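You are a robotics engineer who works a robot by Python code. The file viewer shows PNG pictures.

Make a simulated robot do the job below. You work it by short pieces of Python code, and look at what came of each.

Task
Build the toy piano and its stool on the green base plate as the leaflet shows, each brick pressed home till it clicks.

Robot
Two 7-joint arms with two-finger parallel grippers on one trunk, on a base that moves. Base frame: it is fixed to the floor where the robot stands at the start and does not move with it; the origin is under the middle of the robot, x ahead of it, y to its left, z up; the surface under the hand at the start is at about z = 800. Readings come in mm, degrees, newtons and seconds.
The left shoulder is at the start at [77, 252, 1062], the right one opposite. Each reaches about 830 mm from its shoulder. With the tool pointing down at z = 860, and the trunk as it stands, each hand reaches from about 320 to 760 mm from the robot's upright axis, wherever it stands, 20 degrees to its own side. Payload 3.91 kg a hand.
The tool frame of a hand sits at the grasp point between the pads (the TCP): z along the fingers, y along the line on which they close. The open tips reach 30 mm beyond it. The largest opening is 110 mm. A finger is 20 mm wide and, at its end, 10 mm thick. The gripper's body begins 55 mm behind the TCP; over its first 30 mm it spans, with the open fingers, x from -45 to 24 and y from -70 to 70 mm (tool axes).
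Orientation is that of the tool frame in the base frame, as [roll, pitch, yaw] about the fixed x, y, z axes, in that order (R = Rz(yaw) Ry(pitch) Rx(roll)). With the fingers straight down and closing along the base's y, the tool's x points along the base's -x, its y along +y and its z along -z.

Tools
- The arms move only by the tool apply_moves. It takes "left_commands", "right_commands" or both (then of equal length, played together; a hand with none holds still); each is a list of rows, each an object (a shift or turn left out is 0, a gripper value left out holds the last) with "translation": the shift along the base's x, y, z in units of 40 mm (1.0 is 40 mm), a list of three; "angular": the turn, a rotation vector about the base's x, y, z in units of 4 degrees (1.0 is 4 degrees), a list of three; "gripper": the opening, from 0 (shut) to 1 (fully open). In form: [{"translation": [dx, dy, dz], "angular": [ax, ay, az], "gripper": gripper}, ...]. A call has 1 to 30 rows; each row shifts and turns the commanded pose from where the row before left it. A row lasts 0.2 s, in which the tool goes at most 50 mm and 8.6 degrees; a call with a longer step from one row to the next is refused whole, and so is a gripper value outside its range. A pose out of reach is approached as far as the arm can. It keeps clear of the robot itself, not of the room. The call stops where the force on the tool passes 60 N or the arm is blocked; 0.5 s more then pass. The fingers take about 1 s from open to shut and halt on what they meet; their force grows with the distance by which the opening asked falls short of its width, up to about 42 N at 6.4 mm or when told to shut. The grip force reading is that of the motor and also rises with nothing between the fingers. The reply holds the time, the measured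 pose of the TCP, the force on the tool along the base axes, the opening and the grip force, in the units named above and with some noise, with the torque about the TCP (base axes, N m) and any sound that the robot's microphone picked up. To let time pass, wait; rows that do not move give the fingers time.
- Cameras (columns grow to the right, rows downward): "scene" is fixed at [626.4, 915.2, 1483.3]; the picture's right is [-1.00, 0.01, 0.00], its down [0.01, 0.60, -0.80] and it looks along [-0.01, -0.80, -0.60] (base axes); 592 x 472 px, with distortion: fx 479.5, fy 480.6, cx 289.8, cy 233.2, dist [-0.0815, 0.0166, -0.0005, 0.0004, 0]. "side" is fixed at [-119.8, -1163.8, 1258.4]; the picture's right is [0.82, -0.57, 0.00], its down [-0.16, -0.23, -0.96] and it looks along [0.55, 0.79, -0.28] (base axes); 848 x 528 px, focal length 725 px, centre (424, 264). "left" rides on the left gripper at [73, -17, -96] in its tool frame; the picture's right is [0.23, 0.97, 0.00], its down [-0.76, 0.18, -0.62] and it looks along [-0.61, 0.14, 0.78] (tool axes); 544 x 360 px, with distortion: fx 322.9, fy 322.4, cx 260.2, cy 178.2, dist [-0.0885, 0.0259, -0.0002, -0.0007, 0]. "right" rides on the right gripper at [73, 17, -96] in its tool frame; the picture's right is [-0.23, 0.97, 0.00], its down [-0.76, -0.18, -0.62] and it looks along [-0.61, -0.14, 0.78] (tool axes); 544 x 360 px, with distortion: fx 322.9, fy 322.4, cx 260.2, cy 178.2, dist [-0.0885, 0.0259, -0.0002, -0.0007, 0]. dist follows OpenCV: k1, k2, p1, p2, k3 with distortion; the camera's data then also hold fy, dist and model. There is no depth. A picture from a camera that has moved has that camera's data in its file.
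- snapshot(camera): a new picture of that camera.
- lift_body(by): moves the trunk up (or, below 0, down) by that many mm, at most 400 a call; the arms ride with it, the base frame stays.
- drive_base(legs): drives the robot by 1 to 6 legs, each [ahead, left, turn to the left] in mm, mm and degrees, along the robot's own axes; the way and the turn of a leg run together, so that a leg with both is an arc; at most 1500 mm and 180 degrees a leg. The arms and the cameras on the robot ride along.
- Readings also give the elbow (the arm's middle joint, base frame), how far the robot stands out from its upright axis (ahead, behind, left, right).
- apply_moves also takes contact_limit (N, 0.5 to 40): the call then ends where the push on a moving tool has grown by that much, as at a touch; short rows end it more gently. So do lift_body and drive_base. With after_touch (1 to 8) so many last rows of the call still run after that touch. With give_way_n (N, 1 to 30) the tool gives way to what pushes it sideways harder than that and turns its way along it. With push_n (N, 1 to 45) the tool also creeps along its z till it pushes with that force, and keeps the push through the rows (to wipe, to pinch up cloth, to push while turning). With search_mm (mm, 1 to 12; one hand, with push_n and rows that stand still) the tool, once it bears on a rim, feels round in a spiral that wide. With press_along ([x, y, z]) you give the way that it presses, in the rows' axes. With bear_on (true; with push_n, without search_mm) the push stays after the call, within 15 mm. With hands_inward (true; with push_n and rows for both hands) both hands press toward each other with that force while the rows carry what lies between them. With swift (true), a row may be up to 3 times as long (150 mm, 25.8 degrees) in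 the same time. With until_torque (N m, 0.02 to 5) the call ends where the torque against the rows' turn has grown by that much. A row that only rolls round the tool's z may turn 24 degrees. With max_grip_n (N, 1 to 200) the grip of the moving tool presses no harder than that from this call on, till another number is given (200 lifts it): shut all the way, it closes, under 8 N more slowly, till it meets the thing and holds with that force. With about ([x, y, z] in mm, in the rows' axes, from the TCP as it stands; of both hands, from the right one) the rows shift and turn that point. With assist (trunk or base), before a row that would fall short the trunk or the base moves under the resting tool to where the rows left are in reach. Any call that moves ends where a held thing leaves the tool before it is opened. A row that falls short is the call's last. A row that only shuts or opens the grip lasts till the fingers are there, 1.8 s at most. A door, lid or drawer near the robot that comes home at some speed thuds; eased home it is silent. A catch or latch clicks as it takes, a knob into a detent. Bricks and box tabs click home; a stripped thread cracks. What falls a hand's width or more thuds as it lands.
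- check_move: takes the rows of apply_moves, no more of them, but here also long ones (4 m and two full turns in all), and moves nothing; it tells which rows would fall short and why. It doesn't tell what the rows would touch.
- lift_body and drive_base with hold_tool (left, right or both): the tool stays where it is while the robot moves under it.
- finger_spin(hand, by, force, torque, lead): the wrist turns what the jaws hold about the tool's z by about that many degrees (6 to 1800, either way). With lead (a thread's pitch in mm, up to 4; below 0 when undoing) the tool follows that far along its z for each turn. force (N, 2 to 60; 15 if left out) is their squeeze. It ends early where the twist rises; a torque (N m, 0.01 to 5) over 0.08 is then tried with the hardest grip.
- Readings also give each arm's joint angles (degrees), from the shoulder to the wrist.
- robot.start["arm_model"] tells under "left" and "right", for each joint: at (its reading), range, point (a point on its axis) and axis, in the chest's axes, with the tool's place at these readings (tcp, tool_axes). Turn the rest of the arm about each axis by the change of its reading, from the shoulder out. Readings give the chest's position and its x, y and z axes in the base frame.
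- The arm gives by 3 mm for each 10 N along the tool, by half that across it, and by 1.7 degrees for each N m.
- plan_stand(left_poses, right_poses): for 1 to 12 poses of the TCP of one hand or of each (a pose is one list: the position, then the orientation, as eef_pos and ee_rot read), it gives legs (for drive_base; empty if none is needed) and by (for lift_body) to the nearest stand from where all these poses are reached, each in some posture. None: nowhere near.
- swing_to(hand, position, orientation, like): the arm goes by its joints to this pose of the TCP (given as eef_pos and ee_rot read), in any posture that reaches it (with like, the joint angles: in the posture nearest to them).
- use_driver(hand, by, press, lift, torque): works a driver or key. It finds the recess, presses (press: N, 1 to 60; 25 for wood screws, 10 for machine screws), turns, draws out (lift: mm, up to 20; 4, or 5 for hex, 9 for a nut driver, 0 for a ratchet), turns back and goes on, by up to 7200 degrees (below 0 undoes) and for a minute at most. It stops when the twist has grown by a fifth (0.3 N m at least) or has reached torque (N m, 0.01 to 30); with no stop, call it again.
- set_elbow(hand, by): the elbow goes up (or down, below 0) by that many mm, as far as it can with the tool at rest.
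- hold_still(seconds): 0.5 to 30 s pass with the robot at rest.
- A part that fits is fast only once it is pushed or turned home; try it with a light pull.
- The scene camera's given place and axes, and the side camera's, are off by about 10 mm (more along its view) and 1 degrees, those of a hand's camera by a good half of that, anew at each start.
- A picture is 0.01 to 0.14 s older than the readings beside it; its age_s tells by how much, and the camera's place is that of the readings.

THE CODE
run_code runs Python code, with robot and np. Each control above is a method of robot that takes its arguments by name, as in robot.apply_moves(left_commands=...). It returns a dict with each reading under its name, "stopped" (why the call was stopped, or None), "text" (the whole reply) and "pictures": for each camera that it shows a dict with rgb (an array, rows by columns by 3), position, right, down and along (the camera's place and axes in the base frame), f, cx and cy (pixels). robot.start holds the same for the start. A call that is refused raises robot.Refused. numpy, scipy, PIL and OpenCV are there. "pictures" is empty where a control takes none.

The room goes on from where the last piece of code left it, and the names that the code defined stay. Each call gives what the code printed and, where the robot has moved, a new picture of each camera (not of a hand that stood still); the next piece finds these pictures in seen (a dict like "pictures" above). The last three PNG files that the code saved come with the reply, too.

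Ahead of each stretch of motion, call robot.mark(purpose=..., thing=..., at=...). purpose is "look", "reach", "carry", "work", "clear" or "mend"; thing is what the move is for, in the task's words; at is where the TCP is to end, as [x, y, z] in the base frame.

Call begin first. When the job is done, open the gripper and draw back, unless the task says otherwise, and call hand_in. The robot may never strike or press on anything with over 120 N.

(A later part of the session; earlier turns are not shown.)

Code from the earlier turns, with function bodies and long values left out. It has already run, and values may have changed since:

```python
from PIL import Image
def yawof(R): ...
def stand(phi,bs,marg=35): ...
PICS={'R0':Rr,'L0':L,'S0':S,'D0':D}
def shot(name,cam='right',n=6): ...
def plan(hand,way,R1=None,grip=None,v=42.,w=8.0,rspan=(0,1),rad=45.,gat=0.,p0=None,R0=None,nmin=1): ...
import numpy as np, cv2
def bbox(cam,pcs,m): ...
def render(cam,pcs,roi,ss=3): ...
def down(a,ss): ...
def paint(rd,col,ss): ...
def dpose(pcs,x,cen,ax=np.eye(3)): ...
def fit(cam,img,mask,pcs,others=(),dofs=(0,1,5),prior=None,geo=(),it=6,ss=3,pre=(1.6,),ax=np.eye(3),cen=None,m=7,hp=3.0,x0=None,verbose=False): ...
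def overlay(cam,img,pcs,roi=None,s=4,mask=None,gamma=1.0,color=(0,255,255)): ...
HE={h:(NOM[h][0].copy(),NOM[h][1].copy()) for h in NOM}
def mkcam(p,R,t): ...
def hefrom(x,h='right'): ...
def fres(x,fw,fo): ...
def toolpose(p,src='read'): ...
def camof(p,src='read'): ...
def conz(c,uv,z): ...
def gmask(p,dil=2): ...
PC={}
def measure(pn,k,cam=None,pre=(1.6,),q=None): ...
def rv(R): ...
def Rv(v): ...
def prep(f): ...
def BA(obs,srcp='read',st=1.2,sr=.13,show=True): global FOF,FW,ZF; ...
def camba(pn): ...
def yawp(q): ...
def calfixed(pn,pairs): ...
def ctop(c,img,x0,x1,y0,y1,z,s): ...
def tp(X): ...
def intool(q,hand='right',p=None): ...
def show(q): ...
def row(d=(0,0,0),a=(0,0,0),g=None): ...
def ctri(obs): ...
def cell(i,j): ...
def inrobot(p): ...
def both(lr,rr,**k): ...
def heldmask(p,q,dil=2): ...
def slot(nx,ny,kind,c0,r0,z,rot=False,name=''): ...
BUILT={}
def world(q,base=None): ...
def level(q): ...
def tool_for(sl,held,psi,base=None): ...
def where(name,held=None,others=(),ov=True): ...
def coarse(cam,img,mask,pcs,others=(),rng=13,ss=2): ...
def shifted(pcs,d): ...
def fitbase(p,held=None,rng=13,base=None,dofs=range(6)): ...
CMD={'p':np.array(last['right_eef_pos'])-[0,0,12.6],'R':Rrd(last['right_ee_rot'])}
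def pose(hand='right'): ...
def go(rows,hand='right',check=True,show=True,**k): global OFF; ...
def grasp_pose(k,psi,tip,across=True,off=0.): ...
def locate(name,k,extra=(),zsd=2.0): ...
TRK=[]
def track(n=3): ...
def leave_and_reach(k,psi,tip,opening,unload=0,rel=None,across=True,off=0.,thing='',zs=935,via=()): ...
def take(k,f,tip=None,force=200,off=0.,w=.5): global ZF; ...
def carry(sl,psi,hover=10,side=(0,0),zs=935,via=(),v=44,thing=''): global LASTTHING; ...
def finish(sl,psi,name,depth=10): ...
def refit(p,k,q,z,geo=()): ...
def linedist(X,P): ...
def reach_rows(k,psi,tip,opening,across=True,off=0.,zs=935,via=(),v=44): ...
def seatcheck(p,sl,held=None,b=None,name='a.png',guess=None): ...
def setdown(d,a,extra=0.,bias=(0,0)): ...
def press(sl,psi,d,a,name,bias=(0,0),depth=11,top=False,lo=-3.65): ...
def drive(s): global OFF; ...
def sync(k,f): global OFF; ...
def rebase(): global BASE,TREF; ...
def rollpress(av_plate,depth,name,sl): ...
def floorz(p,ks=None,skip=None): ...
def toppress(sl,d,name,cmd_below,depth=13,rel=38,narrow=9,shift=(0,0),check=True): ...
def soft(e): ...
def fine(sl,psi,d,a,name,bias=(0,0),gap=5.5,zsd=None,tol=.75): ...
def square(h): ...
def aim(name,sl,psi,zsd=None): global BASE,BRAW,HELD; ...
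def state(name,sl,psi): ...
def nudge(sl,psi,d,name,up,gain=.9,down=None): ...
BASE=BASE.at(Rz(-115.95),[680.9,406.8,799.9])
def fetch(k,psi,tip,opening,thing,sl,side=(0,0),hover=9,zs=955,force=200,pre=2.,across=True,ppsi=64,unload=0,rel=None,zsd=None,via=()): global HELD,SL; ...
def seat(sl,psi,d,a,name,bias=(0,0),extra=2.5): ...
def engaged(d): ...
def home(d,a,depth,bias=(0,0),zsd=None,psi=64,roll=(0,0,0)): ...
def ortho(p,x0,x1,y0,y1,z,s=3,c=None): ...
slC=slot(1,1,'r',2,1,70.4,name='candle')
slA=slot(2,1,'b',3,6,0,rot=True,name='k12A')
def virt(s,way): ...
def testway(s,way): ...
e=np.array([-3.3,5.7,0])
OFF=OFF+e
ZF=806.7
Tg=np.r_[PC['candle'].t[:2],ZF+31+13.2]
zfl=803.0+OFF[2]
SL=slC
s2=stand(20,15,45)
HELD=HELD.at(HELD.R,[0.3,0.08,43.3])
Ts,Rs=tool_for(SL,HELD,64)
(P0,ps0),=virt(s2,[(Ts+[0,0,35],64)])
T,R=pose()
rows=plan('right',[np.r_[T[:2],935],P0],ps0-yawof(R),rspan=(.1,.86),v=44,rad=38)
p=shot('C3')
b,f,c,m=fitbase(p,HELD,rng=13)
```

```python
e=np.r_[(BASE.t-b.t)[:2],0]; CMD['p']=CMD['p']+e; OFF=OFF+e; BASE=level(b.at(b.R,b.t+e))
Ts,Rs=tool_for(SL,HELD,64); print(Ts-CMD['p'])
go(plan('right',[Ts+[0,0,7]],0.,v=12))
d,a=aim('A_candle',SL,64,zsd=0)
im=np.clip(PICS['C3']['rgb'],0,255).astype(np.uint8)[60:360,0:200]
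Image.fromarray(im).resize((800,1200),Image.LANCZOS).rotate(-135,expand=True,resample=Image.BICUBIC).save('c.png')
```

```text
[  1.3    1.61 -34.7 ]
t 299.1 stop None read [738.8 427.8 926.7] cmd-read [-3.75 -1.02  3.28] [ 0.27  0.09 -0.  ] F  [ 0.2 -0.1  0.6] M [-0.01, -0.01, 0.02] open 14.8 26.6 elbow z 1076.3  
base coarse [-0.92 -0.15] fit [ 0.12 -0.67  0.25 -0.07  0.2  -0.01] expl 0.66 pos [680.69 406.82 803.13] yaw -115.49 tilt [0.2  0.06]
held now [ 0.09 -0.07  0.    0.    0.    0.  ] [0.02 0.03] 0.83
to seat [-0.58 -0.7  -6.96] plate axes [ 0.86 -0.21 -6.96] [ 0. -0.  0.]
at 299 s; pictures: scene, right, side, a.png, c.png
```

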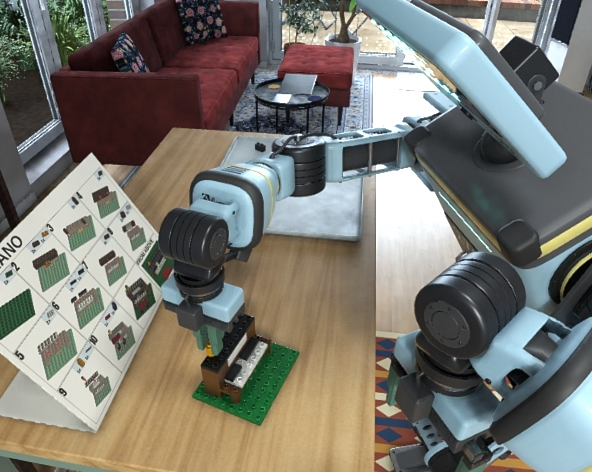

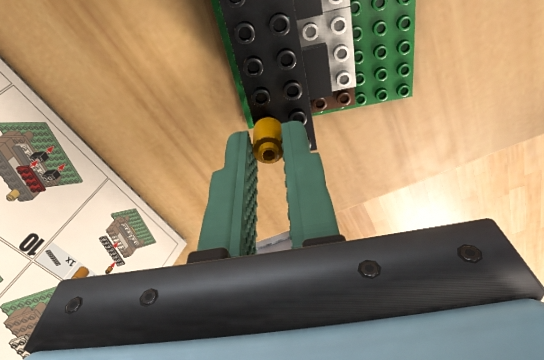

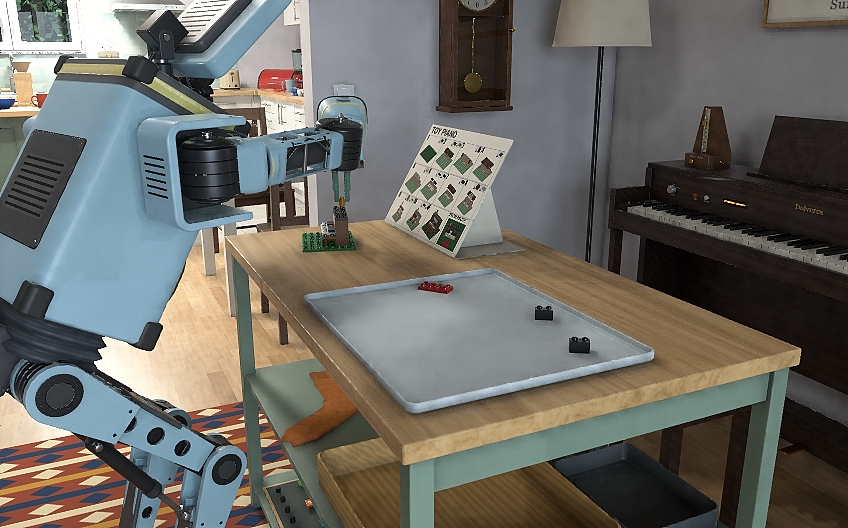

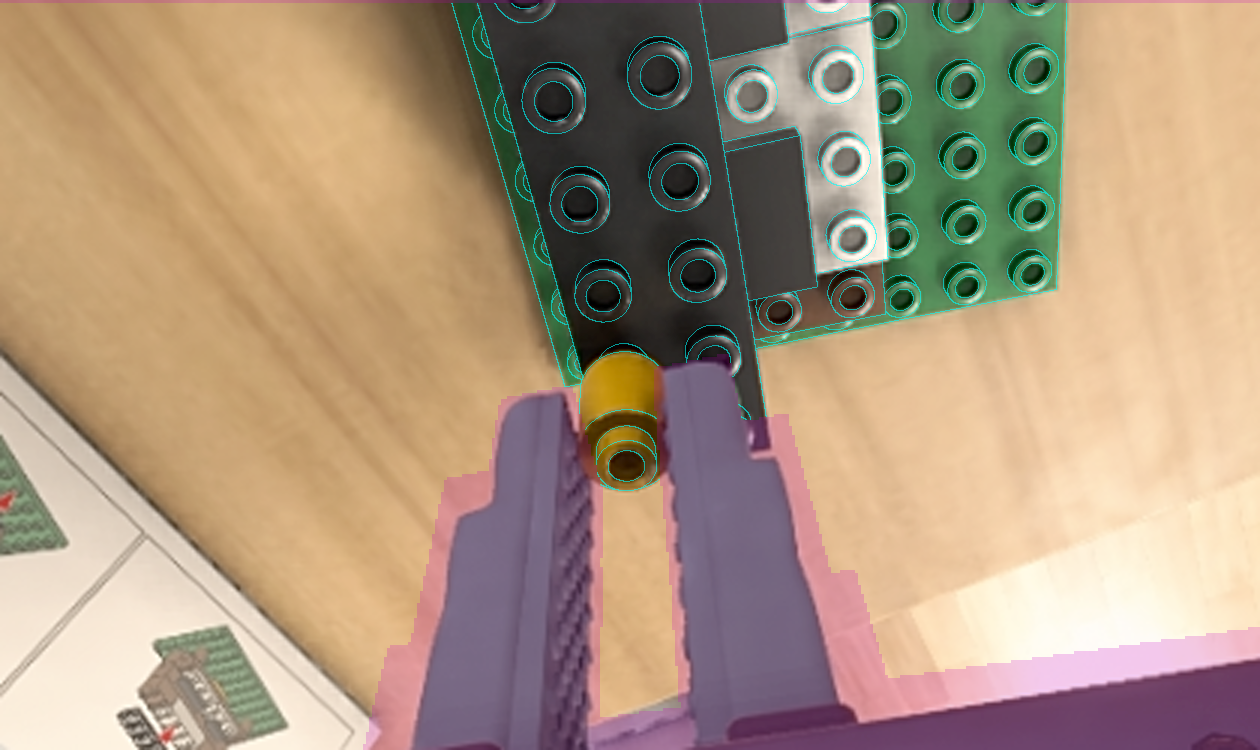

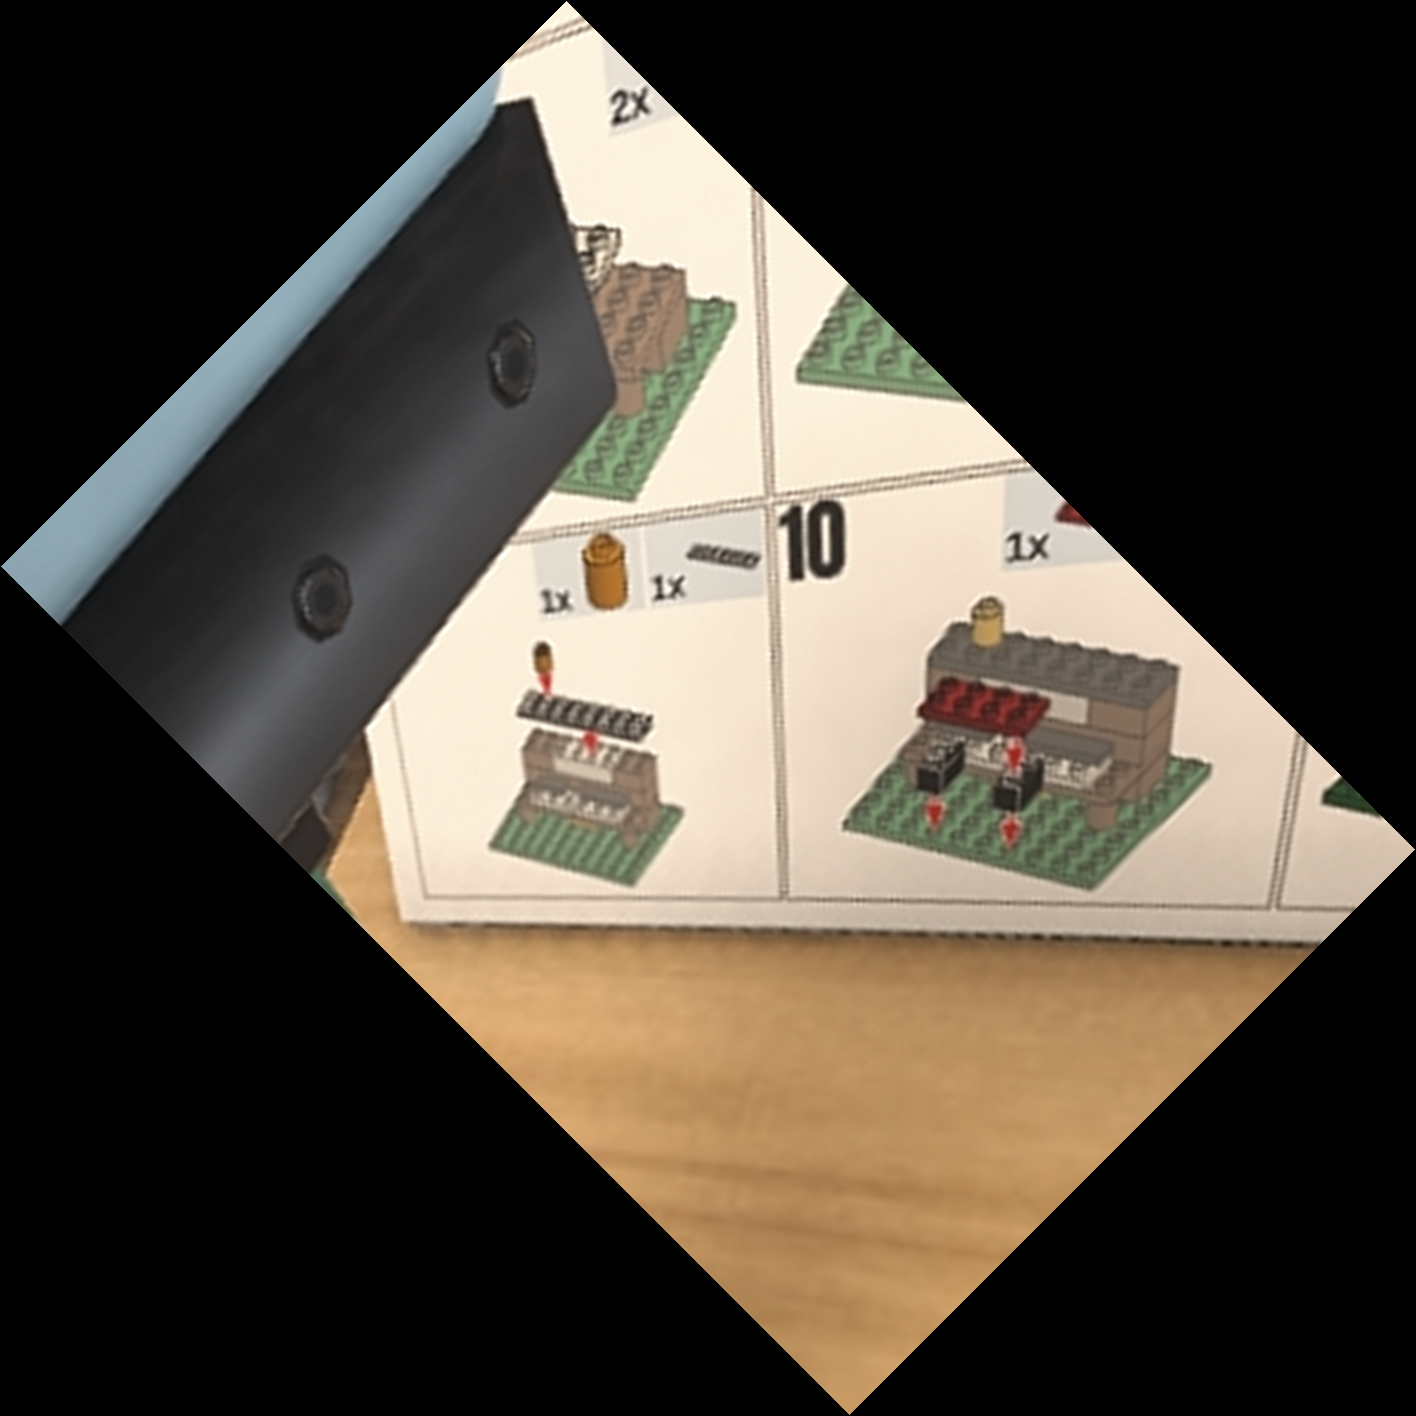

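```python
d,a=fine(SL,64,d,a,'candle',gap=5.9,zsd=0,tol=.6)
r,d=seat(SL,64,d,a,'candle',extra=.4)
print(engaged(d))
```

```text
t 299.6 stop None read [736.7 428.8 926. ] cmd-read [-2.01 -2.45  2.92] [ 0.27  0.09 -0.1 ] F  [ 0.2 -0.1  0.2] M [-0.02, 0.03, 0.0] open 14.8 27.1 elbow z 1075.8  
base coarse [ 1.09 -0.85] fit [-0.26  0.09 -0.54 -0.16  0.19 -0.04] expl 0.66 pos [681.51 406.04 802.58] yaw -115.54 tilt [0.19 0.16]
held now [ 0.04 -0.08  0.    0.    0.    0.  ] [0.02 0.03] 0.83
to seat [ 0.58 -0.93 -6.47] plate axes [ 0.56  0.93 -6.47] [ 0. -0.  0.]
t 300.1 stop None read [736.3 426.2 924.6] cmd-read [-1.21 -0.47  3.75] [ 0.27  0.09 -0.1 ] F  [ 0.5 -0.1  0.1] M [-0.01, 0.02, 0.01] open 14.8 26.9 elbow z 1074.6  
base coarse [0.76 1.16] fit [-0.16 -0.61 -0.04 -0.04  0.16  0.04] expl 0.68 pos [682.12 406.61 802.55] yaw -115.50 tilt [0.16 0.04]
held now [ 0.02 -0.04  0.    0.    0.    0.  ] [0.02 0.03] 0.82
to seat [ 0.72  0.17 -5.87] plate axes [-0.47  0.59 -5.86] [ 0. -0.  0.]
t 300.6 stop None read [737.3 425.6 924.6] cmd-read [-1.78  0.23  3.75] [ 0.36  0.05 -0.  ] F  [0.4 0.3 0.3] M [-0.02, 0.0, -0.01] open 14.8 26.5 elbow z 1076.7  
base coarse [-1.09  0.85] fit [ 0.31 -0.56  0.14 -0.04  0.17  0.05] expl 0.66 pos [681.34 406.9  802.69] yaw -115.45 tilt [0.17 0.04]
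held now [ 0.01 -0.02  0.    0.    0.    0.  ] [0.02 0.03] 0.83
to seat [-0.51  0.42 -5.73] plate axes [-0.17 -0.63 -5.73] [ 0. -0.  0.]
t 301.7 stop None read [737.7 427.8 922.9] cmd-read [-2.49 -1.72  0.52] [ 0.31  0.18 -0.  ] F  [ 0.6 -0.9  4.5] M [-0.02, -0.02, 0.02] open 14.8 27.0 elbow z 1073.9  
base coarse [ 0.54 -0.42] fit [-0.12 -0.18  0.69 -0.03  0.3  -0.05] expl 0.68 pos [681.74 406.3  803.38] yaw -115.50 tilt [0.3  0.03]
to seat [ 0.4  -0.49 -3.46] plate axes [ 0.27  0.59 -3.46] [ 0. -0.  0.] | slip [ 0.18 -0.02 -0.37  0.    0.    0.  ] 0.79
False
at 302 s; pictures: scene, right, side, a.png
```

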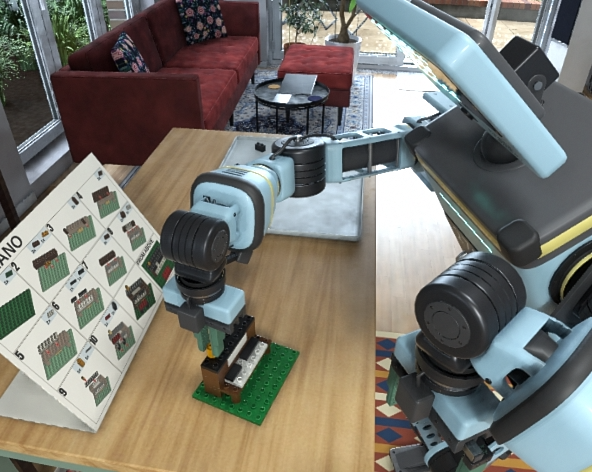

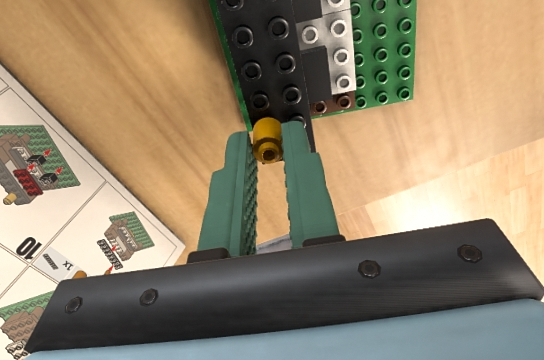

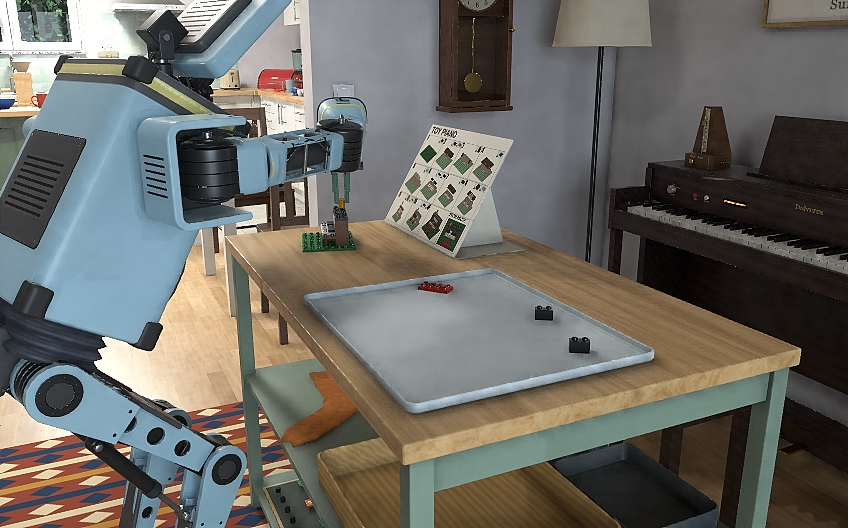

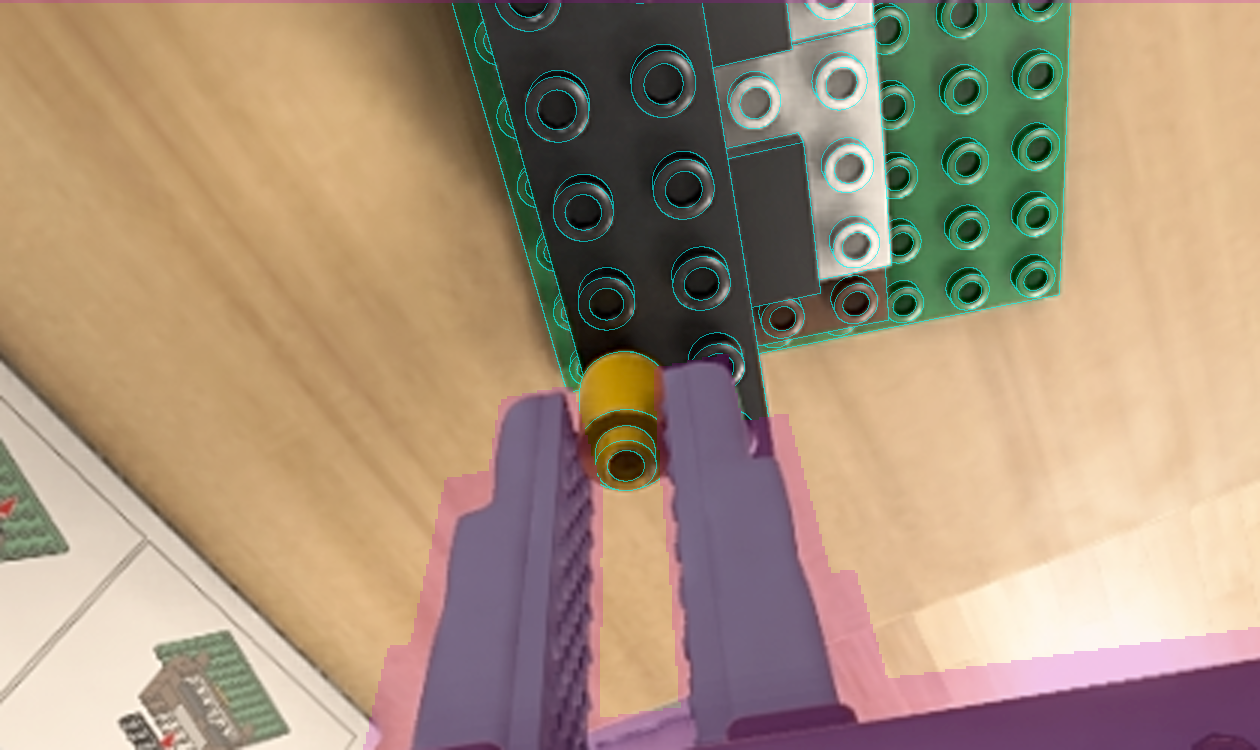

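```python
r=go([row([.33,-.42,0]),row([0,0,-1.2]),row()],check=False); d=state('candle_s2',SL,64)
```

```text
t 302.4 stop None read [737.7 427.5 922.8] cmd-read [-2.16 -1.84 -0.58] [ 0.18  0.14 -0.1 ] F  [-0.7  1.3  7.5] M [0.01, -0.04, 0.02] open 14.8 26.5 elbow z 1072.1  
base coarse [ 1.08 -0.84] fit [-0.35 -0.21  0.73 -0.21  0.33 -0.14] expl 0.68 pos [682.04 405.82 803.42] yaw -115.59 tilt [0.33 0.21]
to seat [ 0.44 -0.4  -3.41] plate axes [ 0.15  0.58 -3.41] [ 0. -0.  0.] | slip [ 0.22 -0.02 -0.45  0.    0.    0.  ] 0.78
at 302 s; pictures: scene, side
```

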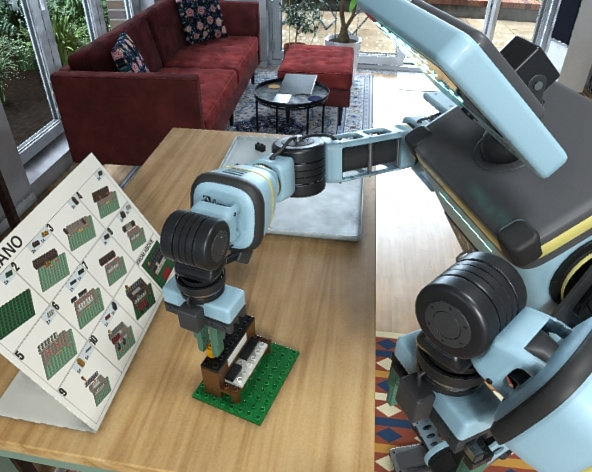

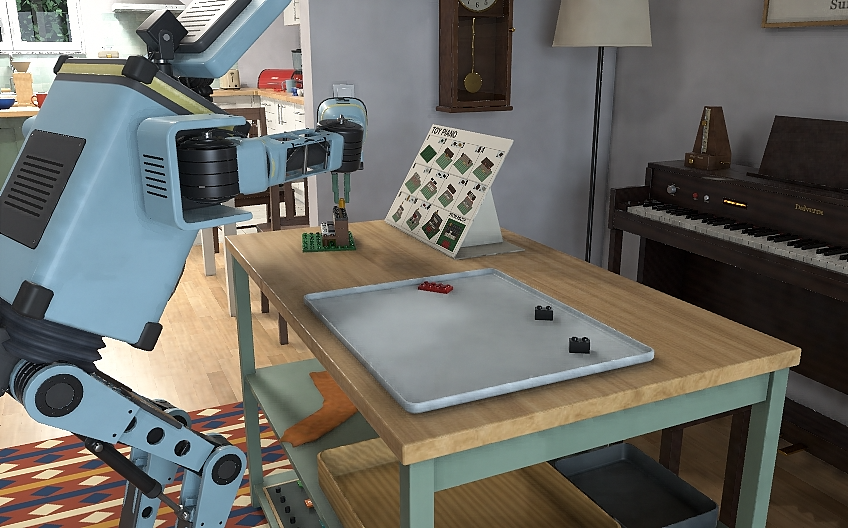

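```python
def local(name,sl,ref,held):
    p=PICS[name]; c=camof(p); m=heldmask(p,held)
    b,f,_,_=fitbase(p,held)
    others=[b]+[world(q,b) for k,q in BUILT.items() if k not in ref]
    for dofs in ((0,1,5),(0,1,2,5)):
        g=fit(c,p['rgb'],m,[world(BUILT[k],b) for k in ref],others,dofs=dofs,pre=(),ax=b.R,cen=world(sl,b).t,prior=[2,2,2,1,1,1])
        print('  local',g['x'],'->',b.R.T@(world(sl,b).t-(p['R']@held.t+p['T']))+g['x'][:3],round(g['expl'],2))
for n in ('candle_f2','candle_s','candle_s2'): local(n,SL,['p28'],HELD)
print(HELD.t)
for n in ('H_rndA','rndA_s','rndA_p','H_rndB','rndB_s','rndB_p','candle_s2'):
    p=PICS[n]; ch=mkcam(p,*HE['right'])
    best=None
    for z0 in (38,40,42,44):
        h=HELD.at(HELD.R,[0,.07,z0])
        g=fit(ch,p['rgb'],gmask(p,1),[h],dofs=(0,1,2),pre=(1.6,),prior=[3,3,3,1,1,2])
        if best is None or g['expl']>best['expl']: best=g
    print(n,best['pcs'][0].t,round(best['expl'],2))
```

```text
base coarse [0. 0.] fit [-0.02 -0.03  0.05 -0.07  0.19 -0.03] expl 0.66 pos [681.31 406.87 802.74] yaw -115.47 tilt [0.19 0.07]
  local [ 0.13  0.03  0.    0.    0.   -0.1 ] -> [-0.03 -0.57 -5.72] 0.44
  local [-0.1   0.02 -0.71  0.    0.   -0.04] -> [-0.26 -0.58 -6.43] 0.45
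base coarse [ 0.54 -0.42] fit [-0.12 -0.18  0.69 -0.03  0.3  -0.05] expl 0.68 pos [681.74 406.3  803.38] yaw -115.50 tilt [0.3  0.03]
  local [ 0.1   0.04  0.    0.    0.   -0.09] -> [ 0.36  0.63 -3.46] 0.43
  local [-0.09  0.04 -0.61  0.    0.   -0.04] -> [ 0.17  0.62 -4.07] 0.44
base coarse [ 1.08 -0.84] fit [-0.35 -0.21  0.73 -0.21  0.33 -0.14] expl 0.68 pos [682.04 405.82 803.42] yaw -115.59 tilt [0.33 0.21]
  local [ 0.12  0.03  0.    0.    0.   -0.11] -> [ 0.28  0.61 -3.41] 0.44
  local [-0.07  0.04 -0.59  0.    0.   -0.08] -> [ 0.09  0.62 -4.  ] 0.45
[ 0.38 -0.02 43.3 ]
H_rndA [-0.23  0.03 39.37] 0.79
rndA_s [-2.25 -0.08 42.28] 0.31
rndA_p [-0.76  0.25 39.84] 0.24
H_rndB [-3.94 -0.71 49.55] 0.27
rndB_s [-0.56  0.   44.79] 0.24
rndB_p [-0.03  0.15 43.77] 0.15
candle_s2 [ 1.55  0.11 40.97] 0.59
at 302 s; pictures: none, as the robot has not moved
```

```python
e=BASE.R@np.array([.05,.3,0])
r=go([row([0,0,3.3]),row(e),row(),row([0,0,-1.2]),row([0,0,-1.6])],check=False); d=state('candle_s3',SL,64)
```

```text
t 303.8 stop None read [737.6 426.6 921.3] cmd-read [-1.81 -1.12  1.42] [ 0.31  0.18 -0.  ] F  [0.1 0.1 4.2] M [0.0, -0.03, -0.01] open 14.8 26.7 elbow z 1074.3  
base coarse [ 0.54 -0.42] fit [-0.16 -0.2   0.58 -0.05  0.25 -0.2 ] expl 0.67 pos [681.7  406.28 803.27] yaw -115.65 tilt [0.25 0.05]
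to seat [-0.24 -0.04 -1.94] plate axes [ 0.13 -0.19 -1.94] [ 0. -0.  0.] | slip [ 0.3   0.02 -0.63  0.    0.    0.  ] 0.81
at 304 s; pictures: scene, side
```

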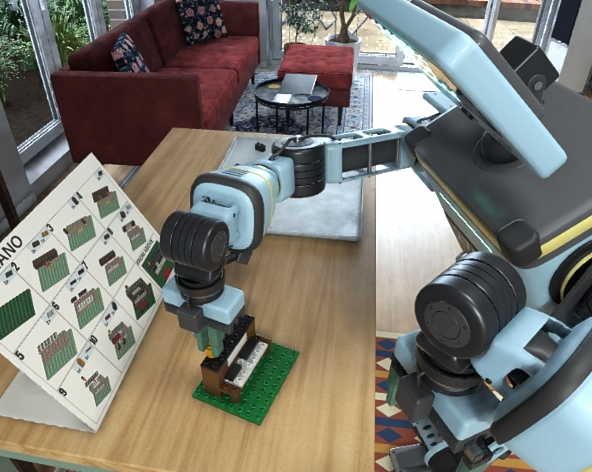

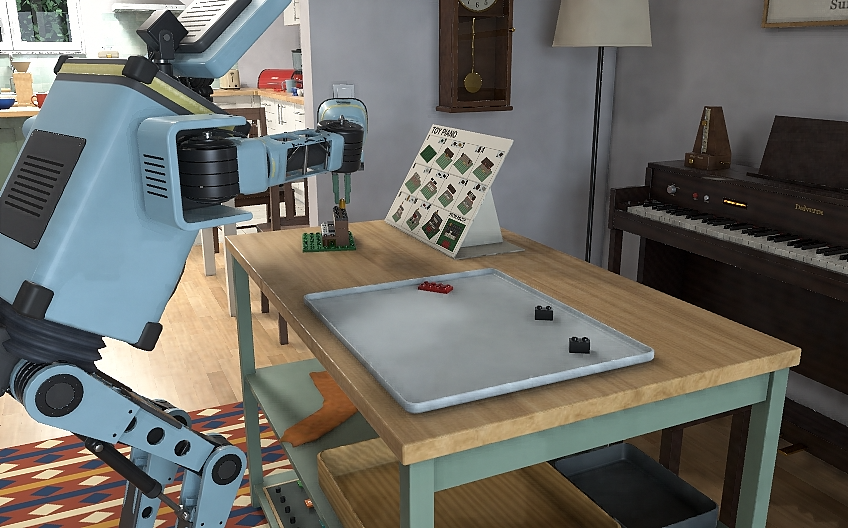

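```python
r,d=finish(SL,64,'candle',depth=7)
```

```text
t 304.9 stop None read [737.1 427.2 917.8] cmd-read [-1.31 -1.72 -2.08] [ 0.22  0.23 -0.  ] F [1.04, 0.13, 11.53] [ 0.6  0.8 11.8] M [-0.04, 0.04, -0.02] open 14.8 26.6 elbow z 1067.1 HEARD click
base coarse [ 0.53 -0.41] fit [-0.26 -0.45  0.39 -0.15  0.31 -0.24] expl 0.67 pos [681.58 406.02 803.08] yaw -115.69 tilt [0.32 0.15]
to seat [-0.25 -0.21  1.29] plate axes [ 0.3  -0.14  1.28] [ 0. -0.  0.] | slip [ 0.58  0.07 -1.2   0.    0.    0.  ] 0.71
scene: plate at [681.89 405.52] -115.35 expl 0.81
at 305 s; pictures: scene, side
```

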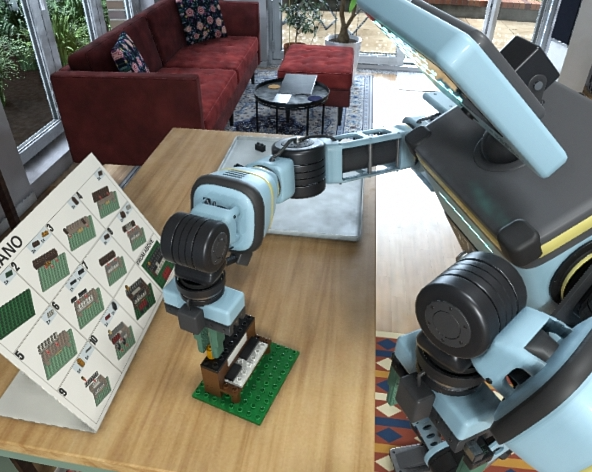

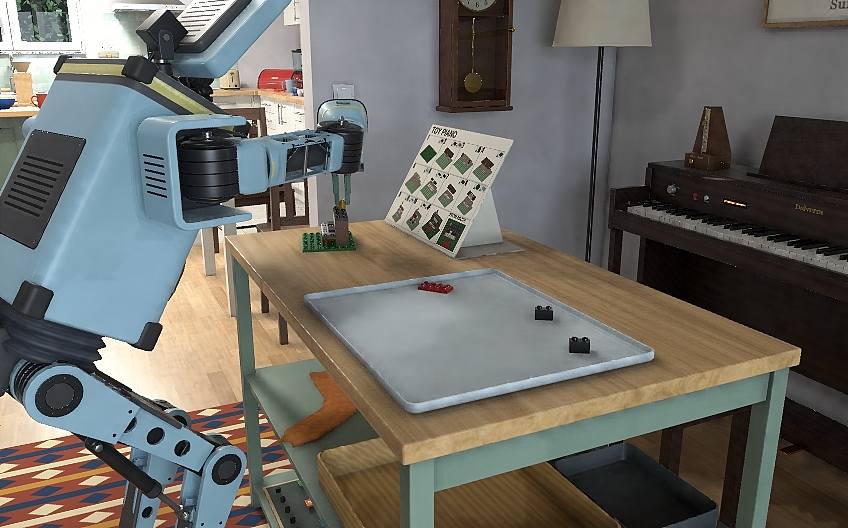

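```python
BUILT['candle']=SL; TREF=(TRK[-1].t[:2].copy(),yawp(TRK[-1]))
leave_and_reach('k12A',-43,9,36,thing='black 1x2 brick',zs=990,unload=5.8,rel=26)
p,c,m,f=locate('L_k12A','k12A'); track(); rebase()
zfl=803.0+OFF[2]; print('floor by reading',zfl,'ZF',ZF,'free',f['pcs'][0].t[2])
refs=floorz(p,skip='k12A')
Image.fromarray(overlay(c,p['rgb'],f['pcs'],[170,50,380,220],5,m,gamma=.6)).save('b.png')
```

```text
t 310.4 stop None read [ 737.5 -300.8  844.2] cmd-read [-1.57 -0.6   2.5 ] [ 0.02 -0.57 -0.19] F  [-1.3 -0.2  0.3] M [0.0, 0.0, 0.0] open 36.4 0.0 elbow z 1049.4  
k12A coarse [ 0.69 -0.18] fit [ 0.58 -0.48 -0.66  0.    0.   -0.13] [0.03 0.04 0.08 0.06] expl 0.75 | in tool pos [-1.38  0.37 40.66] yaw -179.87 tilt [0. 0.]
scene: plate at [681.88 405.65] -115.36 expl 0.84
BASE pos [681.36 407.04 802.69] yaw -115.46 tilt [ 0. -0.]
floor by reading 805.5 ZF 806.7 free 806.0442720370196
 ref k12B [-0.34 -2.36 -2.3 ] sd z 0.1 expl 0.61 n 1673
at 310 s; pictures: scene, right, side, b.png
```

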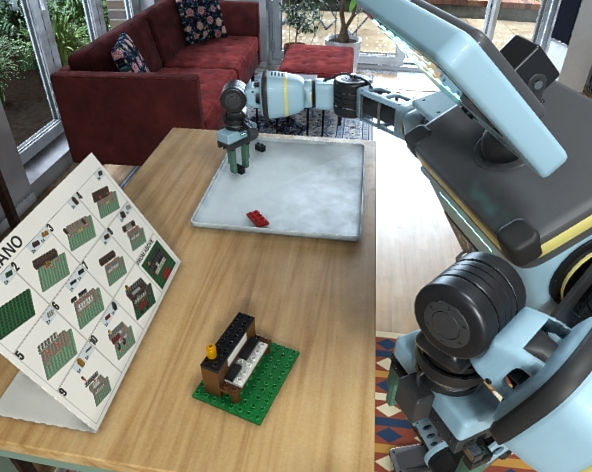

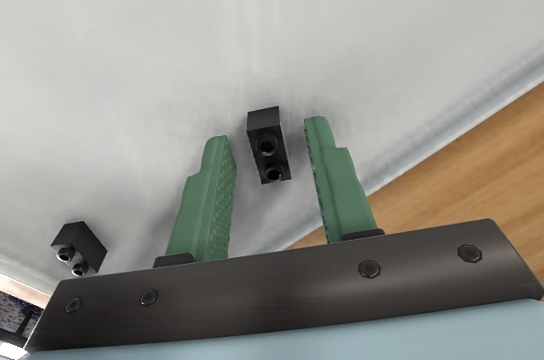

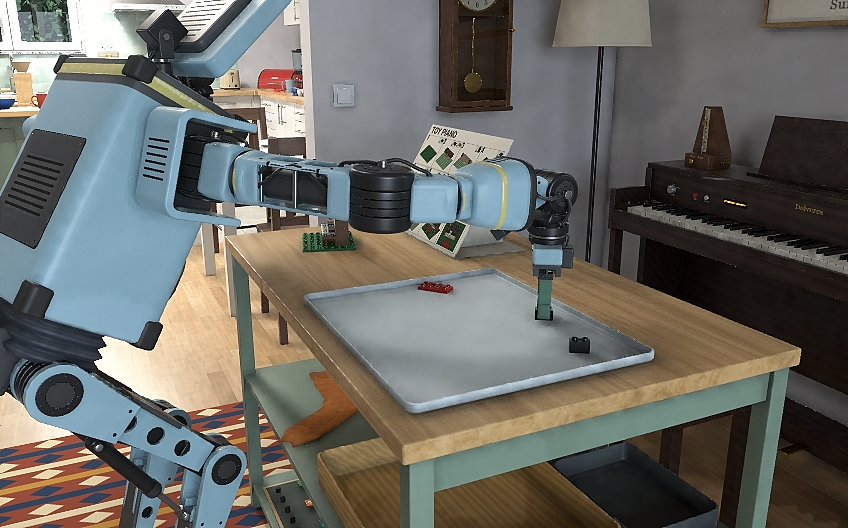

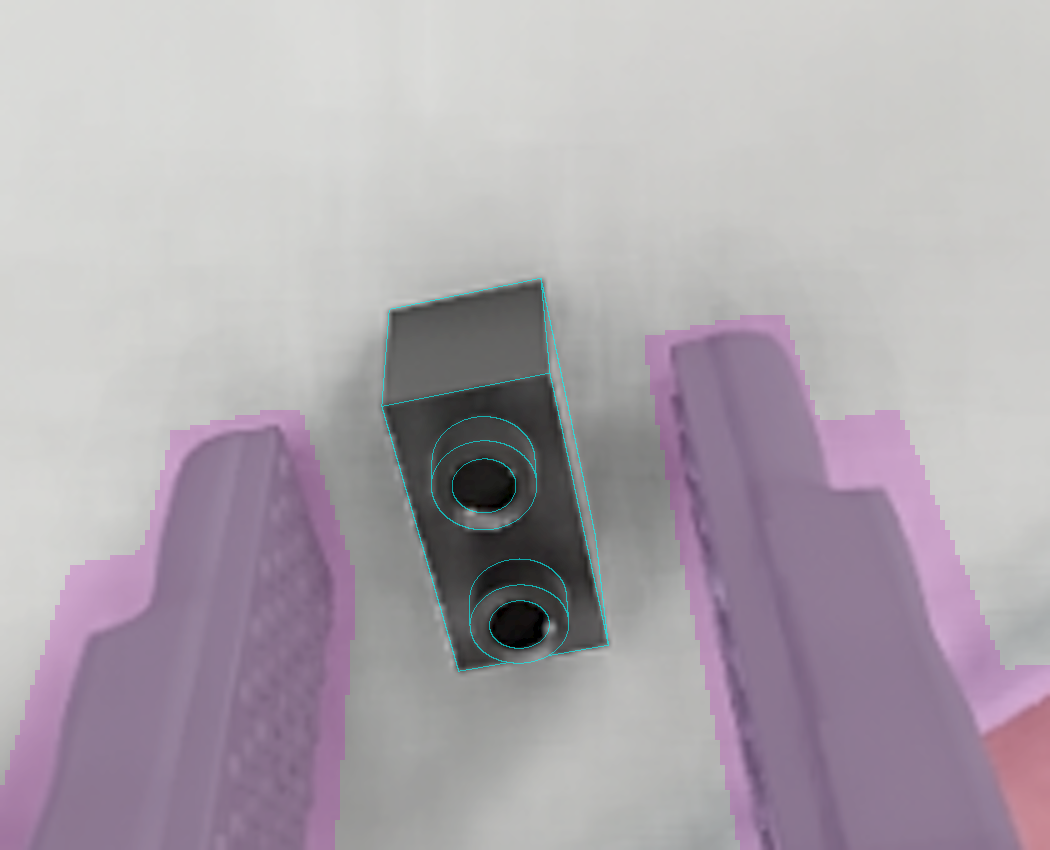

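```python
f=refit(p,'k12A',f['pcs'][0],805.9)
HELD=square(take('k12A',f,tip=None,force=35,w=.3)); SL=slA; print(show(HELD))
carry(SL,-26,hover=9,zs=965,thing='black 1x2 brick')
d,a=aim('A_k12A',SL,-26,zsd=0)
```

```text
refit k12A pos [-1.46  0.36 40.8 ] yaw -179.88 tilt [0. 0.] 0.75
t 311.5 stop None read [ 739.1 -299.7  843.2] cmd-read [-1.85 -2.42  3.5 ] [ 0.08 -0.35 -0.  ] F  [-0.4 -0.7  0.2] M [0.01, 0.0, -0.03] open 14.7 30.8 elbow z 1048.1  
held pos [-0.78 -0.16 40.8 ] yaw -179.78 tilt [0. 0.] 0.68 z free [ 0.12  0.11 -0.26] 0.09
pos [-0.78  0.07 40.8 ] yaw -180.00 tilt [0. 0.]
t 316.5 stop None read [650.7 451.4 856. ] cmd-read [-3.1  -1.79  2.89] [ 0.01 -0.45  0.24] F  [-0.6 -0.7  0.2] M [0.03, 0.0, 0.0] open 14.7 30.5 elbow z 1035.7  
base coarse [ 1.05 -0.92] fit [-0.07 -0.17  0.03 -0.08 -0.52  0.01] expl 0.7 pos [682.43 405.93 802.72] yaw -115.44 tilt [-0.52  0.08]
held now [-0.02  0.    0.    0.    0.    0.  ] [0.04] 0.31
to seat [ 1.   -1.1  -9.33] plate axes [ 0.59  1.29 -9.34] [-0.08 -0.52  0.01]
at 317 s; pictures: scene, right, side, a.png
```

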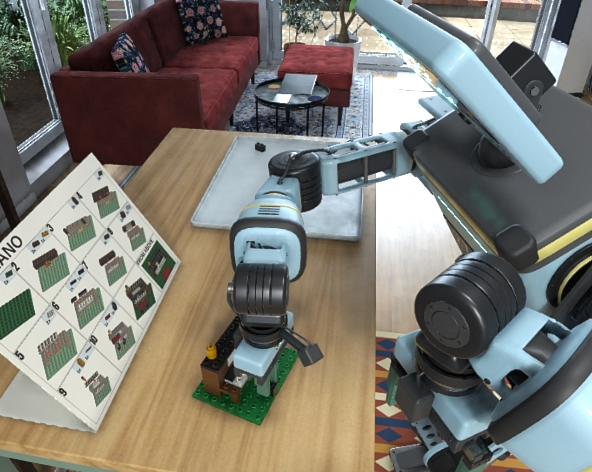

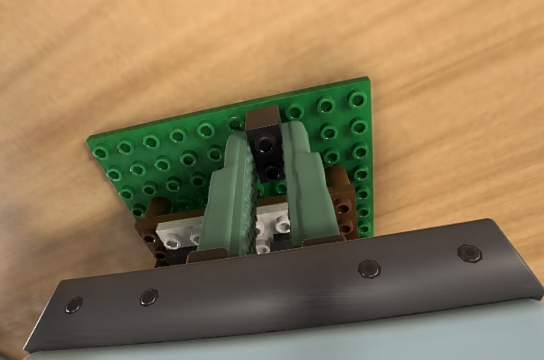

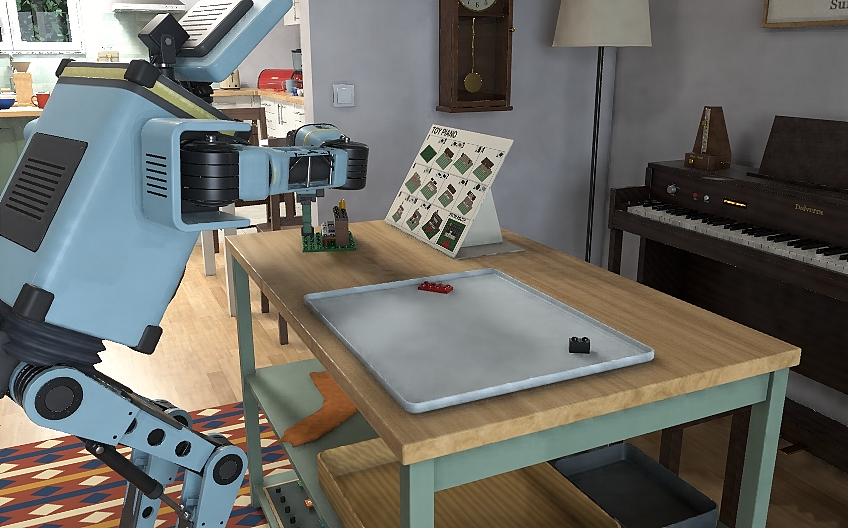

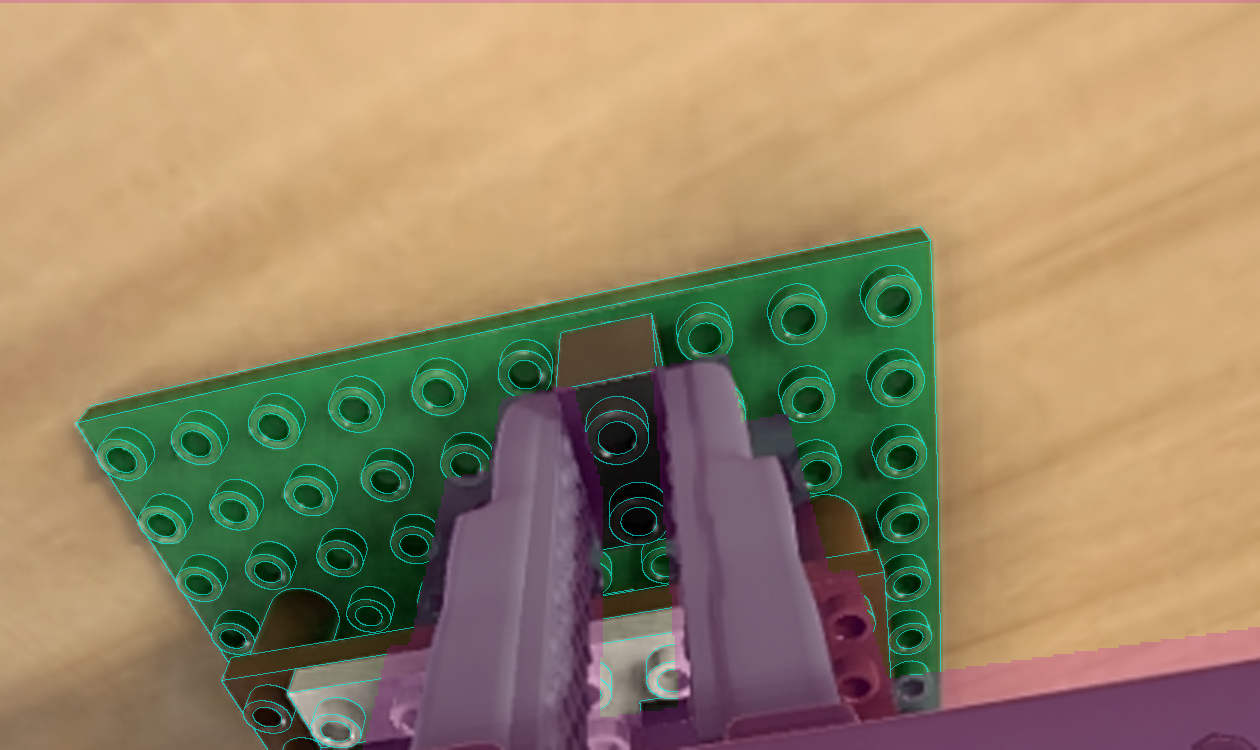

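```python
d=d+CMD['R']@np.array([0,.1,0]); HELD=HELD.at(HELD.R,[HELD.t[0],-0.03,HELD.t[2]])
r,d=home(d,a,8.5,zsd=0,psi=-26)
```

```text
t 317.3 stop None read [652.3 449.6 852.6] cmd-read [-3.91 -0.76  2.86] [ 0.01 -0.45  0.25] F  [-0.1 -0.3  0.5] M [0.0, -0.04, -0.01] open 14.7 31.0 elbow z 1037.7  
base coarse [-0.68  1.35] fit [ 0.77 -0.77 -0.86 -0.14 -0.55 -0.02] expl 0.69 pos [682.52 406.5  801.86] yaw -115.46 tilt [-0.55  0.14]
held now [-0.  0.  0.  0.  0.  0.] [0.04] 0.28
to seat [ 0.35  0.34 -6.82] plate axes [-0.45  0.1  -6.82] [-0.14 -0.55 -0.01]
t 318.7 stop None read [651.8 449.8 848.3] cmd-read [-3.2  -0.75  0.34] [-0.08 -0.4   0.25] F  [ 0.6 -1.   5.5] M [-0.06, -0.03, 0.01] open 14.7 30.1 elbow z 1030.3  
base coarse [0. 0.] fit [-0.21  0.35  0.53 -0.17 -0.5   0.18] expl 0.69 pos [682.29 406.84 802.39] yaw -115.28 tilt [-0.5   0.17]
to seat [-0.21  0.38 -1.98] plate axes [-0.25 -0.37 -1.98] [-0.17 -0.5   0.17] | slip [-0.26 -0.1   0.26 -0.42 -0.16  0.06] 0.27
t 319.9 stop None read [650.4 450.3 845.8] cmd-read [-1.8  -1.25 -5.66] [-0.08 -0.4   0.25] F [0.81, -1.8, 17.02] [-0.2 -1.3 17.9] M [-0.08, 0.07, -0.01] open 14.7 30.7 elbow z 1029.0 HEARD click
base coarse [-0.5   0.45] fit [-0.17 -0.2   0.38 -0.09 -0.08 -0.05] expl 0.69 pos [681.76 406.76 802.24] yaw -115.51 tilt [-0.08  0.09]
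piece-slot (plate axes) [ 0.16  0.52 -0.43 -1.18  0.29  0.4 ] sd [0.06 0.08 0.13 0.19 0.36 0.32] expl 0.42 corner heights [-0.14 -0.07 -0.79 -0.71]
 height only [ 0.45 -1.04  0.13] 0.41
scene: plate at [681.09 405.53] -115.36 expl 0.77
at 320 s; pictures: scene, right, side, a.png
```

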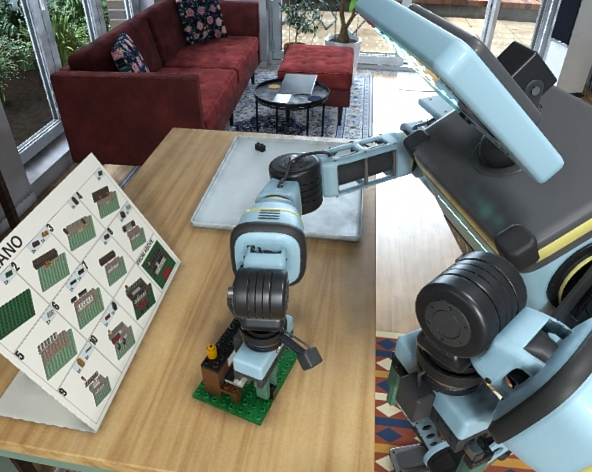

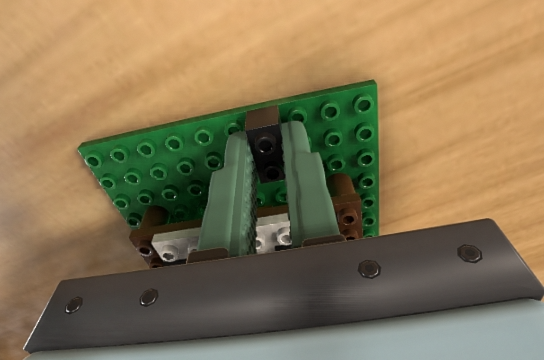

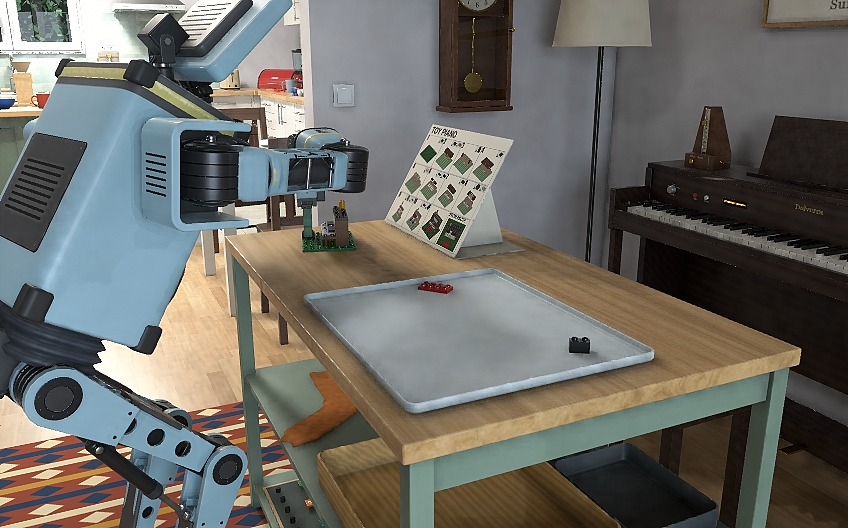

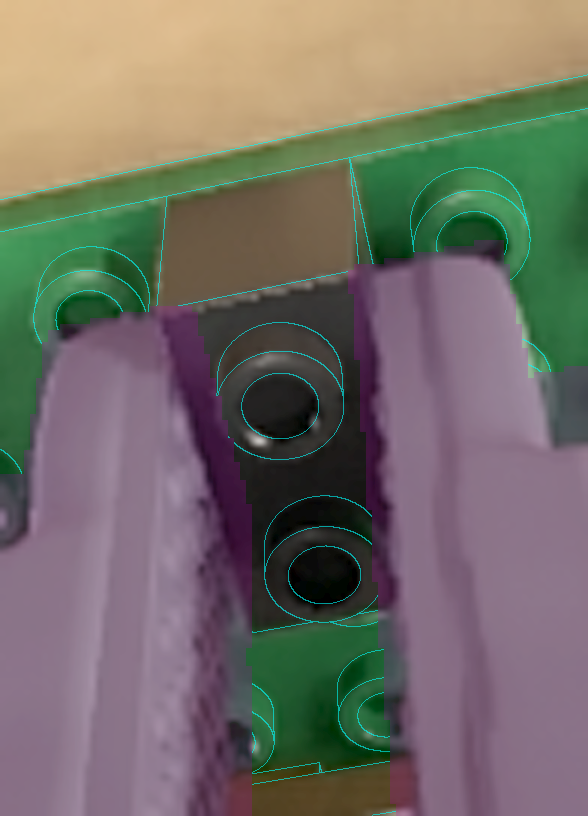

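```python
BUILT['k12A']=SL; TREF=(TRK[-1].t[:2].copy(),yawp(TRK[-1]))
leave_and_reach('k12B',-42,9,36,thing='black 1x2 brick',zs=965,unload=8.5,rel=26)
p,c,m,f=locate('L_k12B','k12B'); track(); rebase()
zfl=803.0+OFF[2]; print('floor by reading',zfl,'ZF',ZF,'free',f['pcs'][0].t[2])
Image.fromarray(overlay(c,p['rgb'],f['pcs'],[170,50,380,220],5,m,gamma=.6)).save('b.png')
```

```text
t 326.2 stop None read [ 684.  -440.1  844.3] cmd-read [-3.65  0.6   2.16] [-0.26 -0.44 -0.07] F  [ 0.6 -0.8 -1.2] M [-0.02, 0.02, 0.01] open 36.3 0.1 elbow z 1046.1  
k12B coarse [-1.98  1.2 ] fit [ 0.83 -0.56 -1.63  0.    0.    0.14] [0.04 0.04 0.09 0.07] expl 0.71 | in tool pos [ 1.28 -0.29 41.63] yaw 179.86 tilt [-0.  0.]
scene: plate at [681.51 405.58] -115.25 expl 0.83
BASE pos [682.84 406.57 801.86] yaw -115.35 tilt [ 0. -0.]
floor by reading 805.1600000000001 ZF 806.46 free 804.8348991325096
at 326 s; pictures: scene, right, side, b.png
```

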